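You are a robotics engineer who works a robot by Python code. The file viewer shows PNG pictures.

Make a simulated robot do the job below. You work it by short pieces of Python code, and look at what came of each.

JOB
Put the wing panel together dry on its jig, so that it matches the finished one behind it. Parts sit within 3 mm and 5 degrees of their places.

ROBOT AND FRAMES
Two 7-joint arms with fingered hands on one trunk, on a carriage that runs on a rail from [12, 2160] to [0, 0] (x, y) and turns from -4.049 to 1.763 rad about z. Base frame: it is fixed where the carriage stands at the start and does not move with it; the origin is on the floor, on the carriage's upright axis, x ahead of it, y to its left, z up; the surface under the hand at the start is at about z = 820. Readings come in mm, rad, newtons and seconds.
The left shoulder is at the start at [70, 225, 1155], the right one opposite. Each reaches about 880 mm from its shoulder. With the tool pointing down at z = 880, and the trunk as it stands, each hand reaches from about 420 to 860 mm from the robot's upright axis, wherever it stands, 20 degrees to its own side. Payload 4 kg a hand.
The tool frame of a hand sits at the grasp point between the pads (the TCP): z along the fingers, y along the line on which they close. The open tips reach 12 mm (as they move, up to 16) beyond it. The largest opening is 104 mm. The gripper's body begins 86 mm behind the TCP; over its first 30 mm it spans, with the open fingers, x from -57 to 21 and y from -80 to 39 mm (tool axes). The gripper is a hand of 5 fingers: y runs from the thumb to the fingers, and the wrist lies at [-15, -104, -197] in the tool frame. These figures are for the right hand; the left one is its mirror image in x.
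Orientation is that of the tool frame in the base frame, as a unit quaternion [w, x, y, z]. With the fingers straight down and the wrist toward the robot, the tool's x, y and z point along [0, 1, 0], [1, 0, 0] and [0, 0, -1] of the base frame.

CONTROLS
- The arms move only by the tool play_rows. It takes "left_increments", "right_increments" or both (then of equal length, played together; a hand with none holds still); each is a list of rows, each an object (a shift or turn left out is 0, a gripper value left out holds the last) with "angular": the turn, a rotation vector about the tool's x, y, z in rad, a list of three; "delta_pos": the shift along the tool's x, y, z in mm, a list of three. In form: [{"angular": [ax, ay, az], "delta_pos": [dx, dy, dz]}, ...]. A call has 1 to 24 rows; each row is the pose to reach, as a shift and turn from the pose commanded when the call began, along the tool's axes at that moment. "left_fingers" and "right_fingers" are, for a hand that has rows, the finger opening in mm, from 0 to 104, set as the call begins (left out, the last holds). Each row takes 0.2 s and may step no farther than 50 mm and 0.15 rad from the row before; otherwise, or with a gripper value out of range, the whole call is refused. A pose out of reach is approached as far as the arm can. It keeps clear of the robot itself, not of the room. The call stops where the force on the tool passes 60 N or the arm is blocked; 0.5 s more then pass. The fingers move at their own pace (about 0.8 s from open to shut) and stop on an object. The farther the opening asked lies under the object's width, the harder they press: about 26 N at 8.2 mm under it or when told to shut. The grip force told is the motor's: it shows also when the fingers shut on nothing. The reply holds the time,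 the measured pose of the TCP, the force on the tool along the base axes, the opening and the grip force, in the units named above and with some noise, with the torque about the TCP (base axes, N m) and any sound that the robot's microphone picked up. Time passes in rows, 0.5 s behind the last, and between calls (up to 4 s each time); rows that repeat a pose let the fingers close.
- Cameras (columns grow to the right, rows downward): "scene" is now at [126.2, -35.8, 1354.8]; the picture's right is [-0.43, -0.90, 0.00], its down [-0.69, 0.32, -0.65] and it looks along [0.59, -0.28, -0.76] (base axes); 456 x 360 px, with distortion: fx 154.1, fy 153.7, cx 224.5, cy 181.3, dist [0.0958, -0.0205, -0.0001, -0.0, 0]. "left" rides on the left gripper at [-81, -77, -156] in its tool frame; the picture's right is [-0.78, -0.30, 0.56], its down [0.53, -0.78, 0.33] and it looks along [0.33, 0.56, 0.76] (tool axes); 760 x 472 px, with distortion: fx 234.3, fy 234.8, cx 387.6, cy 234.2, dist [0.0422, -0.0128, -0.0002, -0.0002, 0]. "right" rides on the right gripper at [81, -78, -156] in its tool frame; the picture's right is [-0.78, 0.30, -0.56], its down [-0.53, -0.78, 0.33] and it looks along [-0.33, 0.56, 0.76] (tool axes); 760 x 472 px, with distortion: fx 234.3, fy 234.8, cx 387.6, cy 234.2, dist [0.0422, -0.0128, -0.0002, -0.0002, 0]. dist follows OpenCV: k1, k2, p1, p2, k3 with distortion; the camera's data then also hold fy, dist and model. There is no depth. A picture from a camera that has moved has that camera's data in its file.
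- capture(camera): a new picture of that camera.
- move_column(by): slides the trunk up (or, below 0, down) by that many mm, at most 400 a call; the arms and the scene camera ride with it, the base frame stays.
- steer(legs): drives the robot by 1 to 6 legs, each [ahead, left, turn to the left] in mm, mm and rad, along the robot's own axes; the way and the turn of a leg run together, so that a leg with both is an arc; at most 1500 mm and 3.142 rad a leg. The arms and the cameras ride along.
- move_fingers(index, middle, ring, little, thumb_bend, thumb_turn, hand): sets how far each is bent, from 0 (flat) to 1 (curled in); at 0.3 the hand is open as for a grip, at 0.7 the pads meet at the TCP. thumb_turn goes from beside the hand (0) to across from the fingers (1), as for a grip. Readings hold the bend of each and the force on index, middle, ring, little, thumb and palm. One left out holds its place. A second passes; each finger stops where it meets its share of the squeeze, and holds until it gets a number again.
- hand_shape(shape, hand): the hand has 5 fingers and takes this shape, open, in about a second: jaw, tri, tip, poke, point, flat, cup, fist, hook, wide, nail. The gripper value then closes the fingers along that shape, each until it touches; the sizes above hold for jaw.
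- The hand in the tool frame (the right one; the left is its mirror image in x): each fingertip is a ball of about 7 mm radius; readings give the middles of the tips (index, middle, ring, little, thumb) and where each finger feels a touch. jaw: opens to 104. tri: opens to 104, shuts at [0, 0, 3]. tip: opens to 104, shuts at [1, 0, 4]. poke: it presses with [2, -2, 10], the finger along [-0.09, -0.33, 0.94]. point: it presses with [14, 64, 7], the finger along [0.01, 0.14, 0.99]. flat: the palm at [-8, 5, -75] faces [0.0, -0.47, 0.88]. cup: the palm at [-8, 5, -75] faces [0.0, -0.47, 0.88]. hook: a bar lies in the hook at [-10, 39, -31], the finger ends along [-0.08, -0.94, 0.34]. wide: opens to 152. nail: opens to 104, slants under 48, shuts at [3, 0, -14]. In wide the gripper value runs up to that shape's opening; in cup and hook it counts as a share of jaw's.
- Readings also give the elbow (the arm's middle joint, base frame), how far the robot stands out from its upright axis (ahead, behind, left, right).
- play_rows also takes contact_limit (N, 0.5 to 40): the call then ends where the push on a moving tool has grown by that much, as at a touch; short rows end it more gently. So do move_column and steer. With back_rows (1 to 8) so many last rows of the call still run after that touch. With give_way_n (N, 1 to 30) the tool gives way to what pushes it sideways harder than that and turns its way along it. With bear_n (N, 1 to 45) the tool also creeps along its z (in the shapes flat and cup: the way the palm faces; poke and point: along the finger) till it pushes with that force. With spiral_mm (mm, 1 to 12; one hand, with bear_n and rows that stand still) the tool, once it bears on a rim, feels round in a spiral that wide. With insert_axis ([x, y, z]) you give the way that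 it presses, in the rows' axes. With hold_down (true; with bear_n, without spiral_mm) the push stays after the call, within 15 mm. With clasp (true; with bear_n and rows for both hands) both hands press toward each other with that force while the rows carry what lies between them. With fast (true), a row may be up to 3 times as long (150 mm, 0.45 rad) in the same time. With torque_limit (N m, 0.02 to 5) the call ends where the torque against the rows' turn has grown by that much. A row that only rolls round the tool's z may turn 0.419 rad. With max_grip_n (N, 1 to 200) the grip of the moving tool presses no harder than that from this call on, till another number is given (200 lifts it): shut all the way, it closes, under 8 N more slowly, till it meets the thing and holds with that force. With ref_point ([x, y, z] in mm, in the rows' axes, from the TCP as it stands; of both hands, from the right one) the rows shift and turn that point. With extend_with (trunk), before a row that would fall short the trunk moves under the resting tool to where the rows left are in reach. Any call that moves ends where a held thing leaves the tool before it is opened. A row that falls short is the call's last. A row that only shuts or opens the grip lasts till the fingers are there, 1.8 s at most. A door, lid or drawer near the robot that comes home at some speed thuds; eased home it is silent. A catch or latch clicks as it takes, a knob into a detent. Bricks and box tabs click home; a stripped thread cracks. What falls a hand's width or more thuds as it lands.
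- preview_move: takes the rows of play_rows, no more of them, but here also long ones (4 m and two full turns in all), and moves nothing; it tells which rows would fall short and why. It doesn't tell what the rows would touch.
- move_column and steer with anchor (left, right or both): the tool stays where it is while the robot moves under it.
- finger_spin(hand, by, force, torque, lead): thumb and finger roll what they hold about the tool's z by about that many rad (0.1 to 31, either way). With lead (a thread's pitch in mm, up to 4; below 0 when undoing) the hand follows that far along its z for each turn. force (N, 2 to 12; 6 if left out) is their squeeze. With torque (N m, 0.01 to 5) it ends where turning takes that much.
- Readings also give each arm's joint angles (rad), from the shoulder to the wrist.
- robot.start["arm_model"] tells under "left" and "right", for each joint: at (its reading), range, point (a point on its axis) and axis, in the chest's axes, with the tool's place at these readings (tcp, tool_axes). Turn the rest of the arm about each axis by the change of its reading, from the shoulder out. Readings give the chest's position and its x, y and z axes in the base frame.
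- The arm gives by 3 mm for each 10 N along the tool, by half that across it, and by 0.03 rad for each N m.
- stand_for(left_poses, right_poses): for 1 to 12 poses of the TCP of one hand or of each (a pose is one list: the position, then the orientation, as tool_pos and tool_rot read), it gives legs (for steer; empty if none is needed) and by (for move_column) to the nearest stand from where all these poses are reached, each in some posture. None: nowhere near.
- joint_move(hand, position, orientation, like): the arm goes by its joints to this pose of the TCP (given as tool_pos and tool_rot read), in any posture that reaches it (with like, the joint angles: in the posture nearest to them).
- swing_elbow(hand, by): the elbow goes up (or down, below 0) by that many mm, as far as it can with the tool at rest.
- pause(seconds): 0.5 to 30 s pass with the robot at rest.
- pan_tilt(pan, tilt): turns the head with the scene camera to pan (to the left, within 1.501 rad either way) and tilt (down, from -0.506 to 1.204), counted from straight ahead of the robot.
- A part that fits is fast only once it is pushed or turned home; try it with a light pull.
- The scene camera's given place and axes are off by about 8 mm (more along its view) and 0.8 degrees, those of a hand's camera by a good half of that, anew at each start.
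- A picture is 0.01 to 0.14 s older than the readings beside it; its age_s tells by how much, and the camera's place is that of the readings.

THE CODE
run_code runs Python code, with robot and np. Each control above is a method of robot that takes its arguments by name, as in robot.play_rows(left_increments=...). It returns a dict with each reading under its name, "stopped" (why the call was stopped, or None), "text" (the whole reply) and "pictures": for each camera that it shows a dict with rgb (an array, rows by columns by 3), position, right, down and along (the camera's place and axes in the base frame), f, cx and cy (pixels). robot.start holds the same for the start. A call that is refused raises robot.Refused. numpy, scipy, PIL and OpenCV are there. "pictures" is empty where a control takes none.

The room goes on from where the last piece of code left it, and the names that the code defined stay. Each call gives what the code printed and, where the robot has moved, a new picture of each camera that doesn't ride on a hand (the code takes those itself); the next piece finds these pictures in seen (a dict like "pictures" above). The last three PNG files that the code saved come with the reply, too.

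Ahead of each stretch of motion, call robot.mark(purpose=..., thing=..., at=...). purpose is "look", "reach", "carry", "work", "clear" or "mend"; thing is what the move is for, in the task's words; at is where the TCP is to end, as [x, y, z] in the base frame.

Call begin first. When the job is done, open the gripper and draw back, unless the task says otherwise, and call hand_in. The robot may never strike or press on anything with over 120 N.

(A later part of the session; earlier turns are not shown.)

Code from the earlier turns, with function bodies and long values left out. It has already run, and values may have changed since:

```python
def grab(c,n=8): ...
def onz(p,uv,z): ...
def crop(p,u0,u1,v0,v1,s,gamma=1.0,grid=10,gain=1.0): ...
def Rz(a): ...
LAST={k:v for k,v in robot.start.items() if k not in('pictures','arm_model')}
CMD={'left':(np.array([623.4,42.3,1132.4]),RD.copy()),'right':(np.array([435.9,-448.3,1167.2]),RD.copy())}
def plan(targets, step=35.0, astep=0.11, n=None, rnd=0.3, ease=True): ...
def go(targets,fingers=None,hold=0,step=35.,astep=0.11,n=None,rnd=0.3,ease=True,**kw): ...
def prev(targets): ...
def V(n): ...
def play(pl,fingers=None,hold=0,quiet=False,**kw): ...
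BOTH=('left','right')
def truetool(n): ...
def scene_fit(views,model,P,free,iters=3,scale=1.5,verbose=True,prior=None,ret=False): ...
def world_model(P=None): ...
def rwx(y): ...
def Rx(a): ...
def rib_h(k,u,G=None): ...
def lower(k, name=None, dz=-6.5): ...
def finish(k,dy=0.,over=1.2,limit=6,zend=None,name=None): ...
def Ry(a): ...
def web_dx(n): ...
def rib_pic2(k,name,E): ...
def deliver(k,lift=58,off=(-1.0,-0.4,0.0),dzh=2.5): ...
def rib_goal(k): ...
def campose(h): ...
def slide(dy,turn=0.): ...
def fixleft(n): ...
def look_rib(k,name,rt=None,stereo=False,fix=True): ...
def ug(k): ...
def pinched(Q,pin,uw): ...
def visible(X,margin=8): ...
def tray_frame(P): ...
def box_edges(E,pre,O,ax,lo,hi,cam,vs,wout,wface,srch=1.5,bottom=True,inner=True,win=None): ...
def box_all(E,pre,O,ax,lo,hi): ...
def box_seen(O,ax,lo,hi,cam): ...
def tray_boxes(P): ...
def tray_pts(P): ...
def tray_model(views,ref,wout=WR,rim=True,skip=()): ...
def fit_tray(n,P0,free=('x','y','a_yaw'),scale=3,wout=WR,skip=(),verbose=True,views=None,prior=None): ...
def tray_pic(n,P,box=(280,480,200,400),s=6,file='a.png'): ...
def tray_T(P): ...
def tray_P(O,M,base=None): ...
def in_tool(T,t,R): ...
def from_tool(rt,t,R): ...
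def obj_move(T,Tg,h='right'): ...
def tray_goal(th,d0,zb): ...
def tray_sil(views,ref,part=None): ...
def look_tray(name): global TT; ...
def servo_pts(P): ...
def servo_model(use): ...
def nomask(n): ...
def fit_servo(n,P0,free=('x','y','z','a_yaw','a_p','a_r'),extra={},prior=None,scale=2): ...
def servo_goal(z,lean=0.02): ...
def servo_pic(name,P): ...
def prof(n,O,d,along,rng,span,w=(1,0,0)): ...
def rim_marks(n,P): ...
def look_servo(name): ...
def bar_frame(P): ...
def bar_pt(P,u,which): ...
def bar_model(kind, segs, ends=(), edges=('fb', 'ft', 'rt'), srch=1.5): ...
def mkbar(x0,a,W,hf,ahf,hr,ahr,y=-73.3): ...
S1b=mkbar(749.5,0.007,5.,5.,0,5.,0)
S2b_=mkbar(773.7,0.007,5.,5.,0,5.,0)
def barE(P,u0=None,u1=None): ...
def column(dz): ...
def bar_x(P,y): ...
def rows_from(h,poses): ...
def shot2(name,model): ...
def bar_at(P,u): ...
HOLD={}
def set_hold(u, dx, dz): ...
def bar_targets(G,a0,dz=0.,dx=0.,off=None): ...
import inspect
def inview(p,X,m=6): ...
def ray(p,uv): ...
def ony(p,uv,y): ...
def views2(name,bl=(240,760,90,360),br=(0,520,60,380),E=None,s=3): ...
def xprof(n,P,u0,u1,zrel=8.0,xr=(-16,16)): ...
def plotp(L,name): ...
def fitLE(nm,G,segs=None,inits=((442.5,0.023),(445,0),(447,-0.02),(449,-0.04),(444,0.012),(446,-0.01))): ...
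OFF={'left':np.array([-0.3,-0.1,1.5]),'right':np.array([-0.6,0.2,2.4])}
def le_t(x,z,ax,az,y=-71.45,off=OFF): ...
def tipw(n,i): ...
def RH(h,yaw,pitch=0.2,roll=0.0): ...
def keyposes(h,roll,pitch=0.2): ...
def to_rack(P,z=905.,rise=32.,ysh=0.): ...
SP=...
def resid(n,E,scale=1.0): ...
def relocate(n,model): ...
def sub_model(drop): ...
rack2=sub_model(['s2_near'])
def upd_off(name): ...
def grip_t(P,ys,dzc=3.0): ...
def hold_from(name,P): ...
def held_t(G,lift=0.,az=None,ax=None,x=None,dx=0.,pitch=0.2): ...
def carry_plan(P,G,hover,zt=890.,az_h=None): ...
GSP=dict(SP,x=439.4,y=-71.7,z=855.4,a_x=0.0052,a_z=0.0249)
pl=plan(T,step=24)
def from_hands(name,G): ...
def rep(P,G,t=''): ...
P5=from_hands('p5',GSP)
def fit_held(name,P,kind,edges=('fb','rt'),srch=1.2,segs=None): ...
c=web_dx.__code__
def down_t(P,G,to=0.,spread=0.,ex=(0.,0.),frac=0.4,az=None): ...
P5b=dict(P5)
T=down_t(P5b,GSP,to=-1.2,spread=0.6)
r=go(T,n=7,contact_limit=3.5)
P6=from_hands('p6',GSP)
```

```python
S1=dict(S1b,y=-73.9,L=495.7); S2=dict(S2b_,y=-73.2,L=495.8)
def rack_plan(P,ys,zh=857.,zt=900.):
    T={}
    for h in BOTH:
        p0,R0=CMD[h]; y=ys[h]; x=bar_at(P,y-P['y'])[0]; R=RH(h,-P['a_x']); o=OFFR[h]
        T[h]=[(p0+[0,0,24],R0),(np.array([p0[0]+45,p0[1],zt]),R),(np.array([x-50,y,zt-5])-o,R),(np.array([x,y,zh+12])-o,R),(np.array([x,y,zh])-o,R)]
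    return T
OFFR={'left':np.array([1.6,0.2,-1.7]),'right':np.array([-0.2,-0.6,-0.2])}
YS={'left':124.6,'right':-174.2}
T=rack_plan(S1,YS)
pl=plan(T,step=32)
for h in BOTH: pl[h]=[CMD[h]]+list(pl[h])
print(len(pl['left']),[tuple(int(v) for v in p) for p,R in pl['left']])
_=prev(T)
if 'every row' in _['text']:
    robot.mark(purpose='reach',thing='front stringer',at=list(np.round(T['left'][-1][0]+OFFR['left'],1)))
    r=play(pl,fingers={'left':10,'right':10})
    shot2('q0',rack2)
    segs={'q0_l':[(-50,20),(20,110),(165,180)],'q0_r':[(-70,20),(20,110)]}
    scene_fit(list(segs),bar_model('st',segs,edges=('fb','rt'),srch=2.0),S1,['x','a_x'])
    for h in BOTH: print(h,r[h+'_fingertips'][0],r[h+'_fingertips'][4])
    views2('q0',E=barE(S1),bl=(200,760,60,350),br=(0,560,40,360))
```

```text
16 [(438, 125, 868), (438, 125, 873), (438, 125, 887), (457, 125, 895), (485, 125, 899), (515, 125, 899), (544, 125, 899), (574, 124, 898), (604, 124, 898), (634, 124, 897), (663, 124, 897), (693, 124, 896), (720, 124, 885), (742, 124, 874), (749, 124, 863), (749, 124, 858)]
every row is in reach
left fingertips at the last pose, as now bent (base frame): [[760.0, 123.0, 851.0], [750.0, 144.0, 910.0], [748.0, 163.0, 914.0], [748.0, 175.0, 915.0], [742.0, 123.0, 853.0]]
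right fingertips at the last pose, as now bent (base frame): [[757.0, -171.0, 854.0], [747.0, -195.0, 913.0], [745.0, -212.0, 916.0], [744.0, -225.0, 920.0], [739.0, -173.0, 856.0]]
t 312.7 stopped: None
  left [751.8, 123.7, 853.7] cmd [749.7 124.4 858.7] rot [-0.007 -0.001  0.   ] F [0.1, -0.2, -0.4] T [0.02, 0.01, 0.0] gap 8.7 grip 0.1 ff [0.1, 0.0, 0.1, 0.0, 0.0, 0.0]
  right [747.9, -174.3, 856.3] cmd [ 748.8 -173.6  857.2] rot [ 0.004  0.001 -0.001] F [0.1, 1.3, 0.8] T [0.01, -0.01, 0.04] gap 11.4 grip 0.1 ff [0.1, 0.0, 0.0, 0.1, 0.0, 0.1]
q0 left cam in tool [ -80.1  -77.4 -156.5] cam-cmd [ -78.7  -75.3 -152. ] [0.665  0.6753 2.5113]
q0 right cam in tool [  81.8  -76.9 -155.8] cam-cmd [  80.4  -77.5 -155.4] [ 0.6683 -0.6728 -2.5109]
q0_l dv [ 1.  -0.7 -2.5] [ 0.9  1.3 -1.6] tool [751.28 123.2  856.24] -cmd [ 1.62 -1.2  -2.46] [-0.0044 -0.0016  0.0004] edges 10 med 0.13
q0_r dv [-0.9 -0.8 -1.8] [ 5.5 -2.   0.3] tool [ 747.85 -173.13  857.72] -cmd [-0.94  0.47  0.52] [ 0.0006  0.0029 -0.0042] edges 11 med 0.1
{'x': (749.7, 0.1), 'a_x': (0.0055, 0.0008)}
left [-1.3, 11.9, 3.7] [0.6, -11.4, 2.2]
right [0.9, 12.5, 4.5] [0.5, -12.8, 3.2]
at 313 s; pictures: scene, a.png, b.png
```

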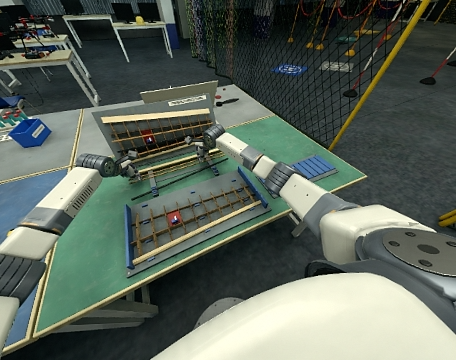

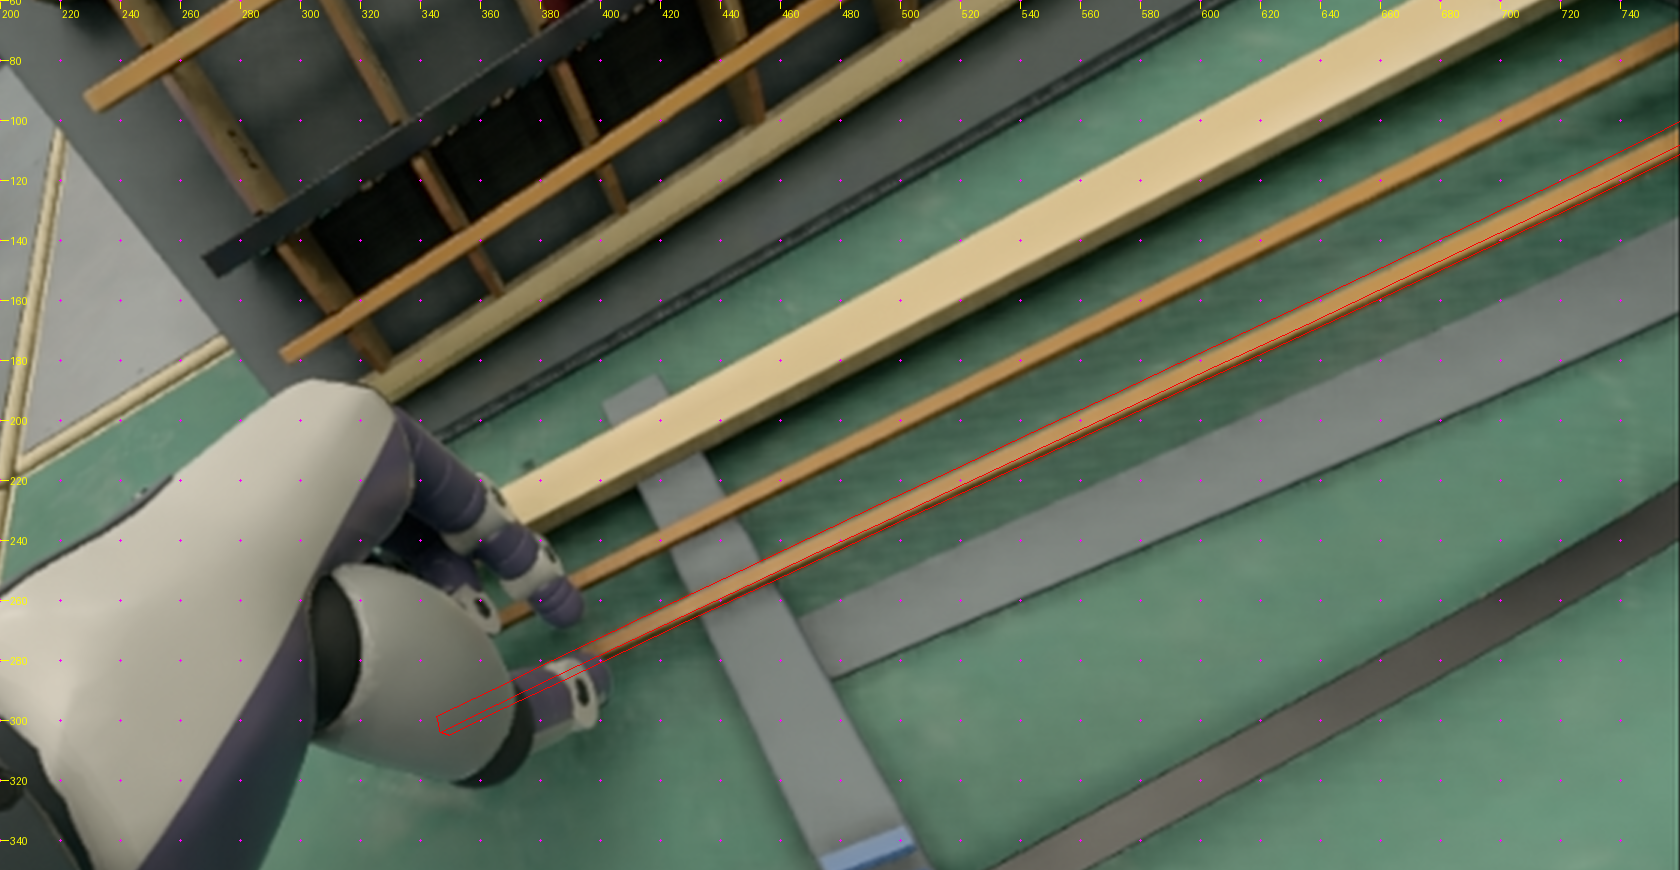

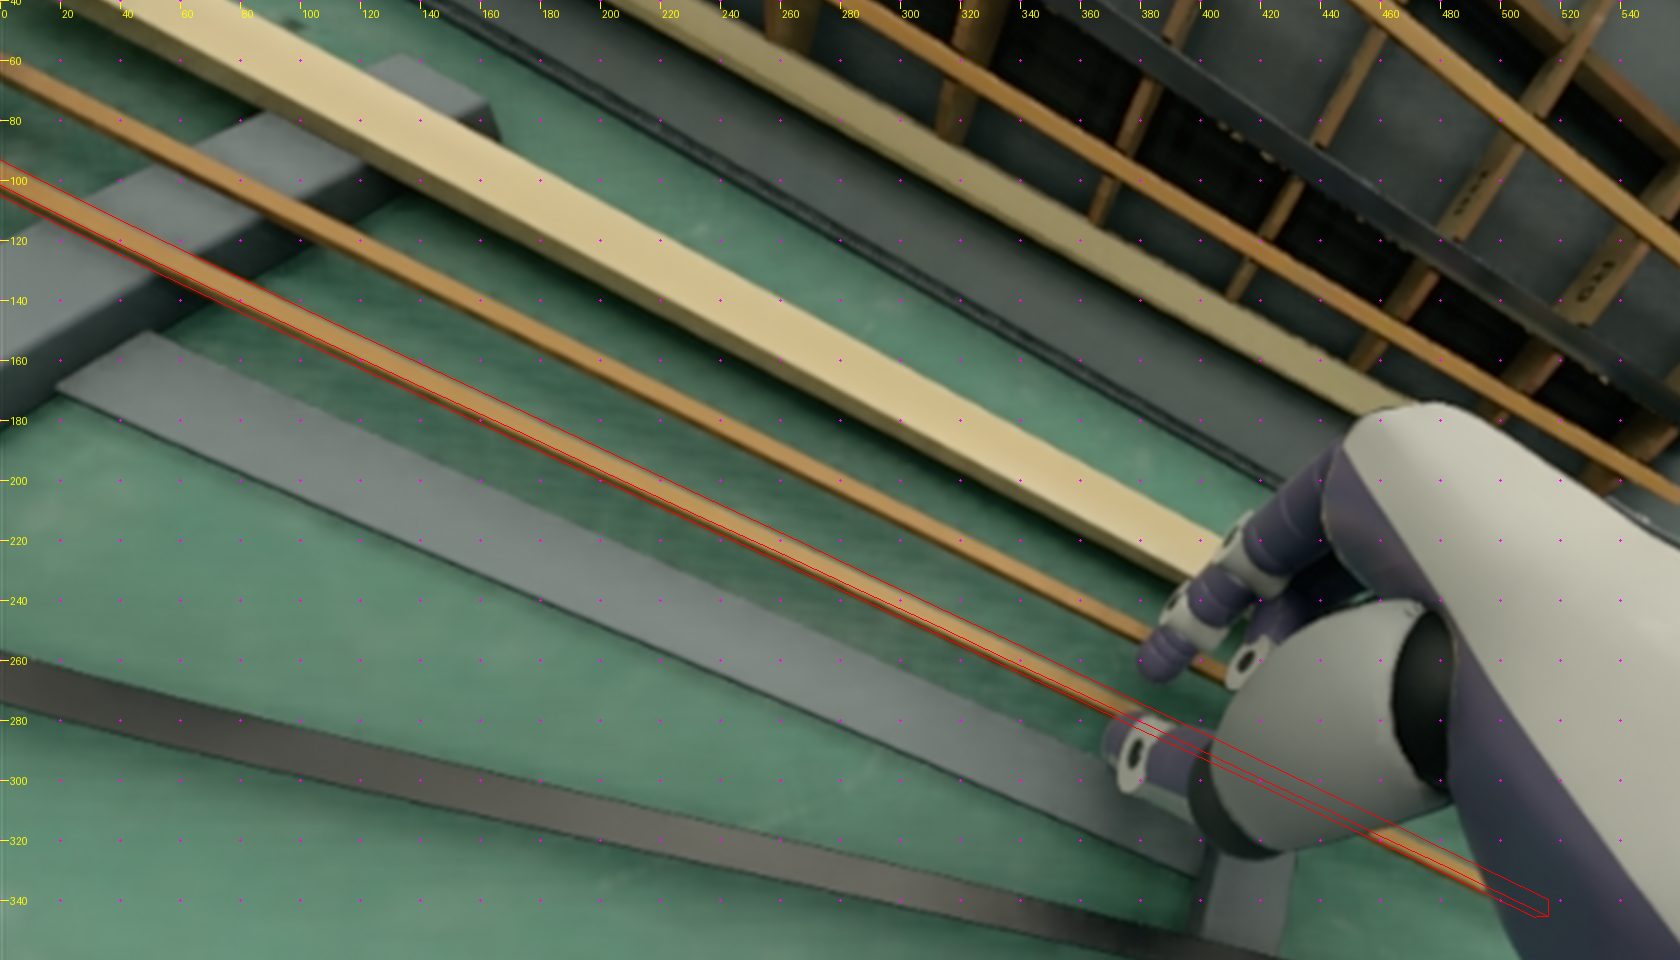

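```python
print(r['text'])
ps=grab('scene',20)
crop(ps,100,290,130,290,8,grid=20).save('c.png')
crop(V('q0_l'),0,760,0,472,2,grid=20).save('a.png'); crop(V('q0_r'),0,760,0,472,2,grid=20).save('b.png')
```

```text
clock: 312.7
left_tool_pos: [751.8, 123.7, 853.7]
left_tool_rot: [0.073, 0.706, 0.7, -0.073]
left_ft_force: [0.1, -0.2, -0.4]
left_torque: [0.02, 0.01, 0.0]
left_finger_gap: 8.7
left_grip_force: 0.1
left_shape: tip
left_bend: [0.65, 0.93, 0.95, 0.96, 0.66, 1.0]
left_finger forces: [0.1, 0.0, 0.1, 0.0, 0.0, 0.0]
left_fingertips: [[-1.3, 11.9, 3.7], [9.1, -3.9, -46.9], [24.9, -6.4, -55.2], [36.4, -8.4, -61.2], [0.6, -11.4, 2.2]]
left_joint angles: [1.066, 0.339, -1.016, 0.991, 0.796, -0.939, 0.628]
left_elbow: [363.6, 322.0, 1047.0]
right_tool_pos: [747.9, -174.3, 856.3]
right_tool_rot: [-0.072, 0.707, 0.7, 0.072]
right_ft_force: [0.1, 1.3, 0.8]
right_torque: [0.01, -0.01, 0.04]
right_finger_gap: 11.4
right_grip_force: 0.1
right_shape: tip
right_bend: [0.66, 0.94, 0.96, 0.97, 0.66, 1.0]
right_finger forces: [0.1, 0.0, 0.0, 0.1, 0.0, 0.1]
right_fingertips: [[0.9, 12.5, 4.5], [-9.4, -4.3, -48.1], [-24.0, -6.9, -55.4], [-37.1, -7.0, -63.8], [0.5, -12.8, 3.2]]
right_joint angles: [0.97, 0.38, -0.796, 1.04, -2.416, 1.011, -2.639]
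right_elbow: [341.7, -339.8, 1029.9]
left joints allow a turn about the tool's z of: [0.873, -1.047]
right joints allow a turn about the tool's z of: [1.222, -0.175]
trunk travel left (down, up): [-691.0, 249.0]
robot x, y, heading: [1.9, -0.3, 0.004]
stands out: [795.0, 228.0, 2381.0, 417.0]
chest position: [-0.3, -0.7, 1196.5]
chest axes: [[1.0, 0.001, -0.0001], [-0.001, 1.0, 0.0], [0.0001, 0.0, 1.0]]
head pan, tilt: [-0.442, 0.864]
at 313 s; pictures: c.png, a.png, b.png
```

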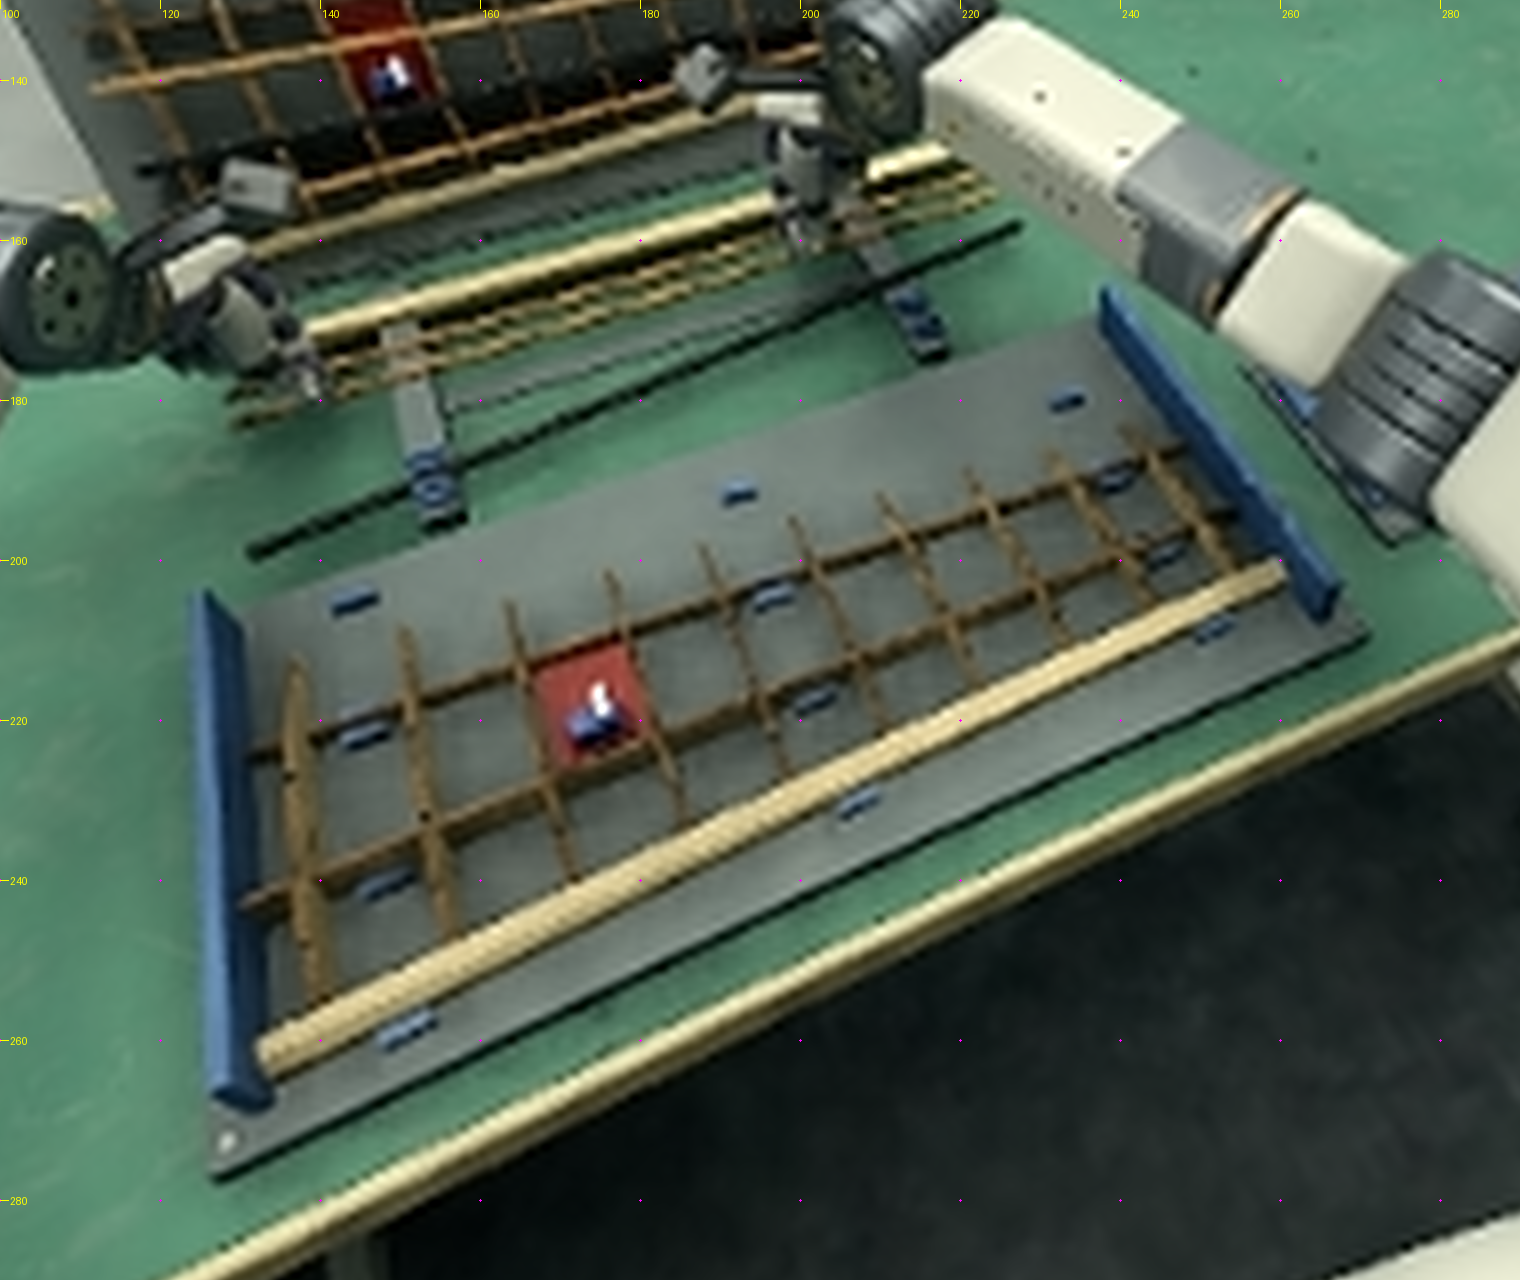

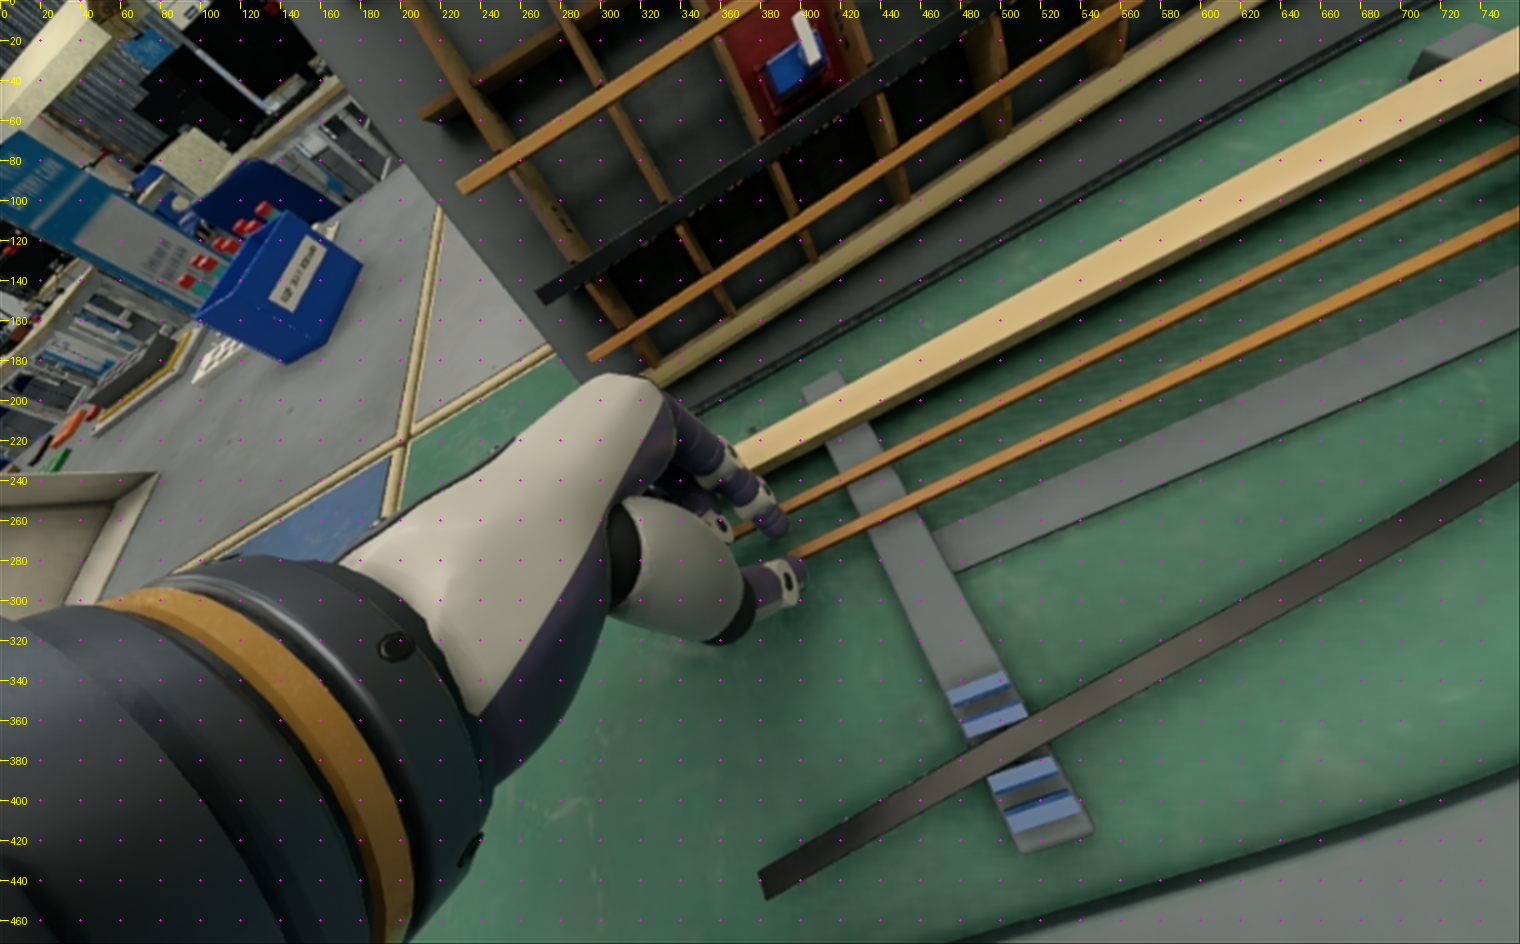

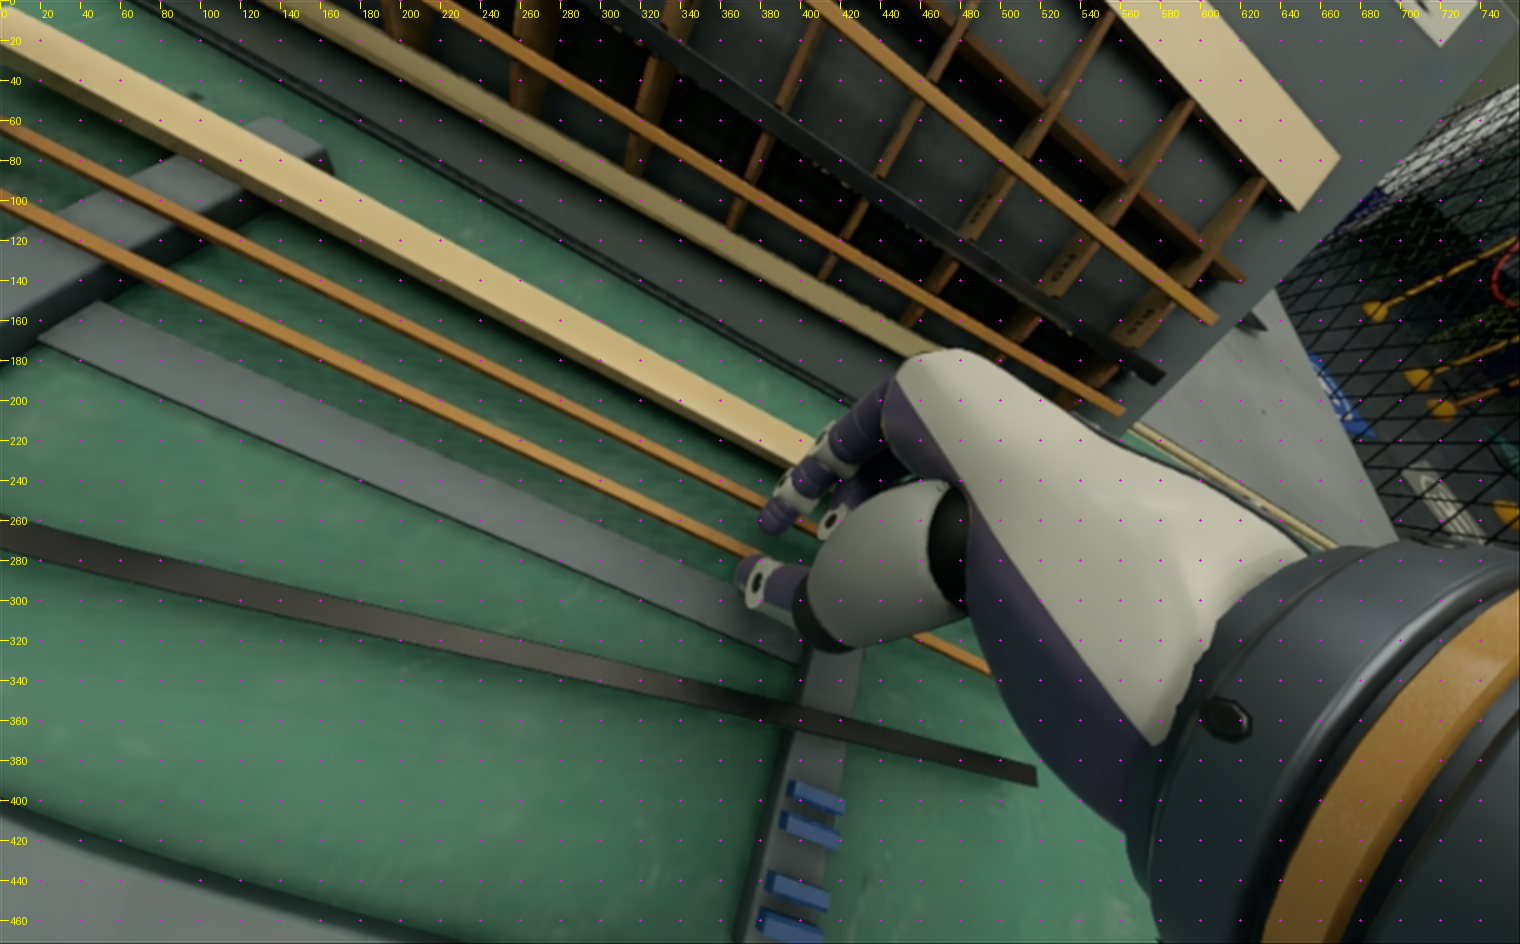

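```python
pl_,pr_=V('q0_l'),V('q0_r')
a=onz(pl_,(380.5,443),841.3); b=onz(pr_,(518,388),841.3); print(a,b,np.linalg.norm(a-b))
SP2=dict(SP,x=(a[0]+b[0])/2,y=(a[1]+b[1])/2,a_x=(a[0]-b[0])/(a[1]-b[1]))
print(SP2)
plotp([(n+str(ur),xprof(n,SP2,*ur,zrel=6.0,xr=(-16,16))) for n,ur in [('q0_l',(180,230)),('q0_l',(20,100)),('q0_r',(-100,-20)),('q0_r',(20,80))]],'a.png')
plotp([(n+str(ur),xprof(n,S1,*ur,zrel=5.0,xr=(-16,16))) for n,ur in [('q0_l',(100,130)),('q0_l',(-40,20)),('q0_r',(-60,0)),('q0_r',(60,120))]],'b.png')
```

```text
[648.81612726 170.22269978 841.3       ] [ 711.30652041 -321.23365727  841.3       ] 495.4133628851405
{'x': np.float64(680.0613238350865), 'y': np.float64(-75.50547874644406), 'z': 835.33, 'a_x': np.float64(-0.12715349440904758), 'a_z': 0.0, 'a_roll': 0.0, 'W': 6.0, 'a_W': 0.0, 'hf': 6.0, 'a_hf': 0, 'hr': 6.0, 'a_hr': 0, 'L': 495.0}
at 313 s; pictures: a.png, b.png
```

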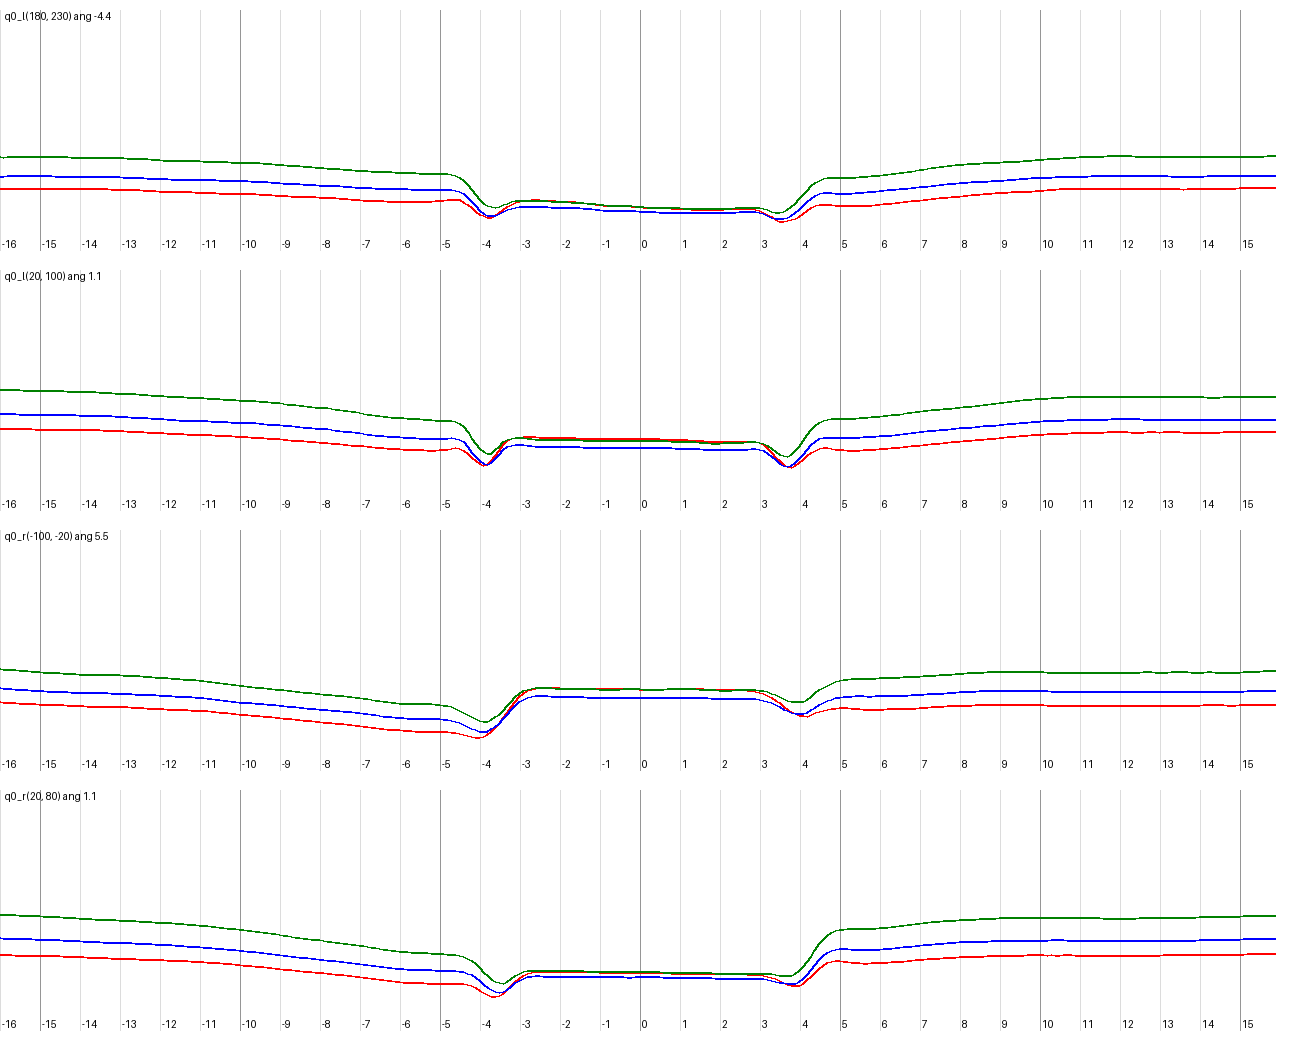

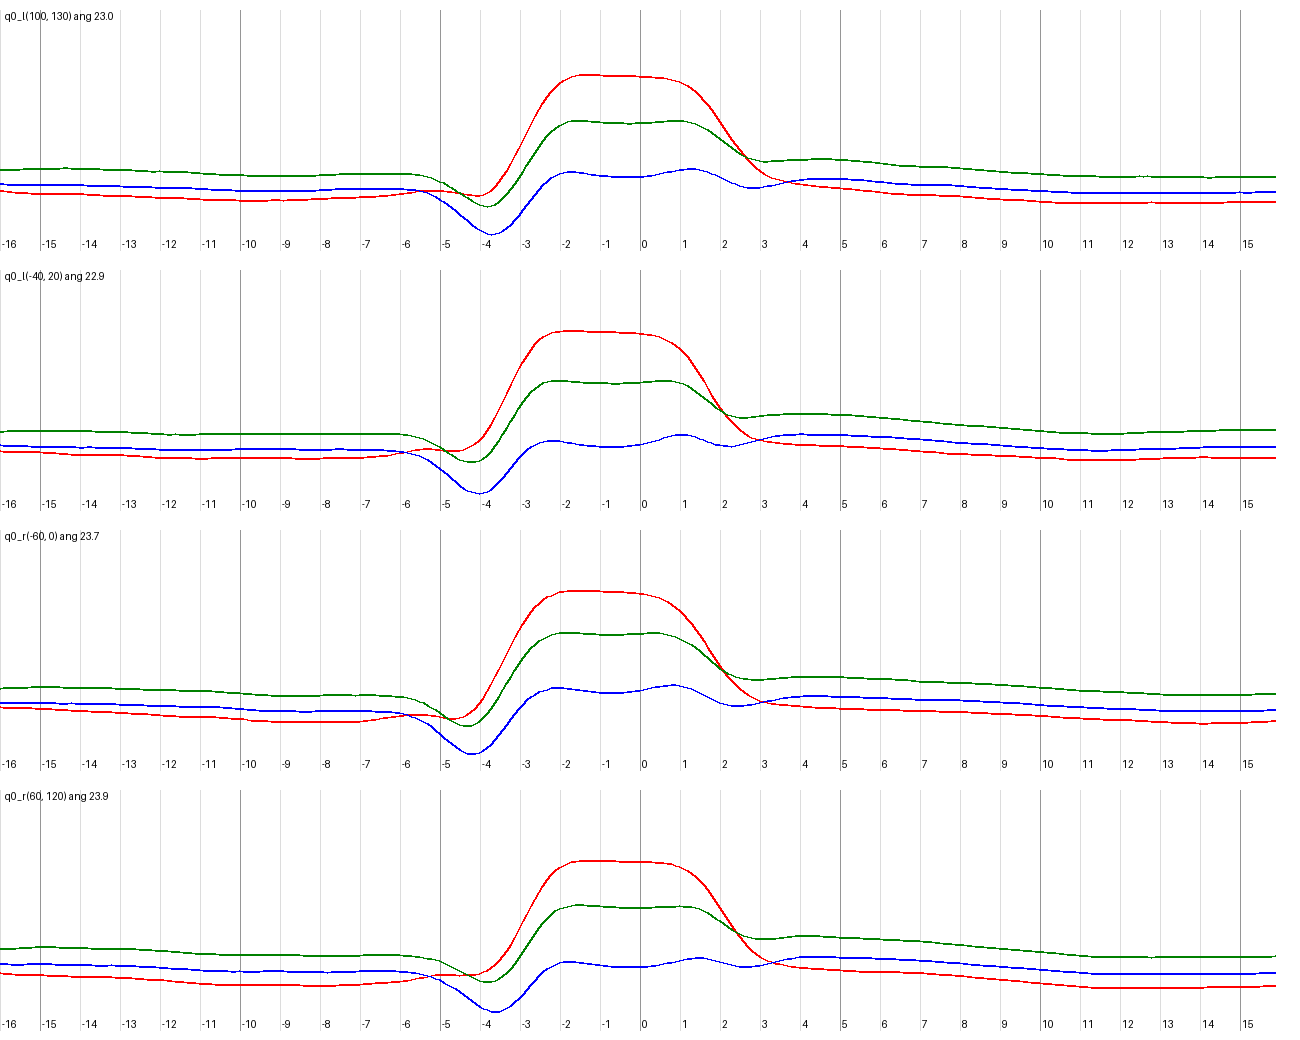

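```python
def edge_at(xs,s,x0,sign,w=1.6):
    g=np.gradient(np.convolve(s,np.ones(7)/7,'same'))*sign; m=np.abs(xs-x0)<w
    i=np.argmax(np.where(m,g,-1e9)); k=slice(max(i-7,0),i+8); gg=np.clip(g[k]-0.4*g[i],0,None)
    return float((xs[k]*gg).sum()/gg.sum())
def fit_top(name,P,segs=None,ch=(1,0,0),w=1.8,verbose=True,it=2):
    Q=dict(P); segs=segs or {name+'_l':[(-40,0),(0,50),(50,110),(110,165)],name+'_r':[(-70,-30),(-30,20),(20,70),(70,130)]}
    for _ in range(it):
        U=[];D=[];Wd=[]
        for n,L in segs.items():
            for ur in L:
                xs,v,ang=xprof(n,Q,*ur,zrel=Q['hf'],xr=(-10,10)); s=v@np.array(ch,float)
                f=edge_at(xs,s,-Q['W']/2,1,w); b=edge_at(xs,s,Q['W']/2,-1,w)
                U.append(np.mean(ur)); D.append((f+b)/2); Wd.append(b-f)
        a,x=np.polyfit(U,D,1); Q['x']+=x; Q['a_x']+=a
    if verbose: print('x %.2f a %.4f'%(Q['x'],Q['a_x']),'res',np.round(np.array(D)-x-a*np.array(U),2),'W',np.round(Wd,1))
    return Q
S1=fit_top('q0',S1)
upd_off('q0')
GT=grip_t(S1,YS,dzc=3.5); print(GT,OFF)
mid={h:(LAST[h+'_fingertips'][0][1]+LAST[h+'_fingertips'][4][1])/2 for h in BOTH}
robot.mark(purpose='reach',thing='front stringer',at=list(np.round(GT['left'],1)))
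T={h:[(GT[h]-OFF[h]-[mid[h],0,0]+[0,0,9],RH(h,-S1['a_x'])),(GT[h]-OFF[h]-[mid[h],0,0],RH(h,-S1['a_x']))] for h in BOTH}
r=go(T,n=4,contact_limit=3.5)
shot2('q1',rack2)
S1=fit_top('q1',S1)
GT=grip_t(S1,YS)
for h in BOTH: print(h,'err',np.round(truetool('q1_'+h[0])[0]-GT[h],1),r[h+'_fingertips'][0],r[h+'_fingertips'][4],r.get(h+'_touch'))
views2('q1',E=barE(S1),bl=(200,760,60,350),br=(0,560,40,360))
```

```text
x 748.96 a 0.0091 res [ 0.   -0.03 -0.04 -0.02 -0.02  0.03  0.04  0.04] W [5.  4.9 4.9 5.  4.9 5.  5.  4.9]
{'left': array([750.77430366, 124.6       , 841.33      ]), 'right': array([ 748.04654529, -174.2       ,  841.33      ])} {'left': array([ 1.62214682, -1.2011352 , -2.46362163]), 'right': array([-0.9363791 ,  0.4710812 ,  0.51755572])}
t 314.0 stopped: None
  left [752.5, 125.4, 838.4] cmd [748.9 125.8 843.8] rot [-0.007 -0.001  0.001] F [-0.6, 0.5, 0.7] T [0.01, 0.05, 0.02] gap 8.7 grip 0.1 ff [0.0, 0.0, 0.0, 0.0, 0.1, 0.0]
  right [750.1, -176.5, 841.6] cmd [ 749.1 -174.7  840.8] rot [ 0.005 -0.    -0.001] F [-0.5, -0.3, 0.2] T [-0.02, 0.03, -0.01] gap 11.4 grip 0.0 ff [0.0, 0.0, 0.1, 0.1, 0.1, 0.0]
q1 left cam in tool [ -81.3  -78.9 -156.6] cam-cmd [ -79.5  -75.4 -151.7] [0.6652 0.6782 2.5097]
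q1 right cam in tool [  82.1  -77.1 -154.6] cam-cmd [  79.7  -76.2 -156.2] [ 0.6703 -0.6714 -2.511 ]
q1_l dv [ 0.4  0.4 -1.1] [-0.1  1.4 -0.2] tool [751.13 124.89 840.1 ] -cmd [ 2.23 -0.91 -3.7 ] [-0.0054 -0.0051  0.0004] edges 10 med 0.14
q1_r dv [-2.5  0.  -3. ] [ 1.7 -6.5 -0.3] tool [ 748.44 -174.52  842.44] -cmd [-0.69  0.16  1.63] [-0.003  -0.0018 -0.0059] edges 9 med 0.21
x 748.67 a 0.0089 res [ 0.03  0.02 -0.03 -0.02 -0.03 -0.01  0.01  0.04] W [4.9 4.9 4.9 5.  5.  5.  5.  4.9]
left err [ 0.7  0.3 -0.7] [-1.3, 11.9, 3.7] [0.6, -11.4, 2.2] None
right err [ 0.7 -0.3  1.6] [0.9, 12.5, 4.5] [0.5, -12.8, 3.2] None
at 314 s; pictures: scene, a.png, b.png
```

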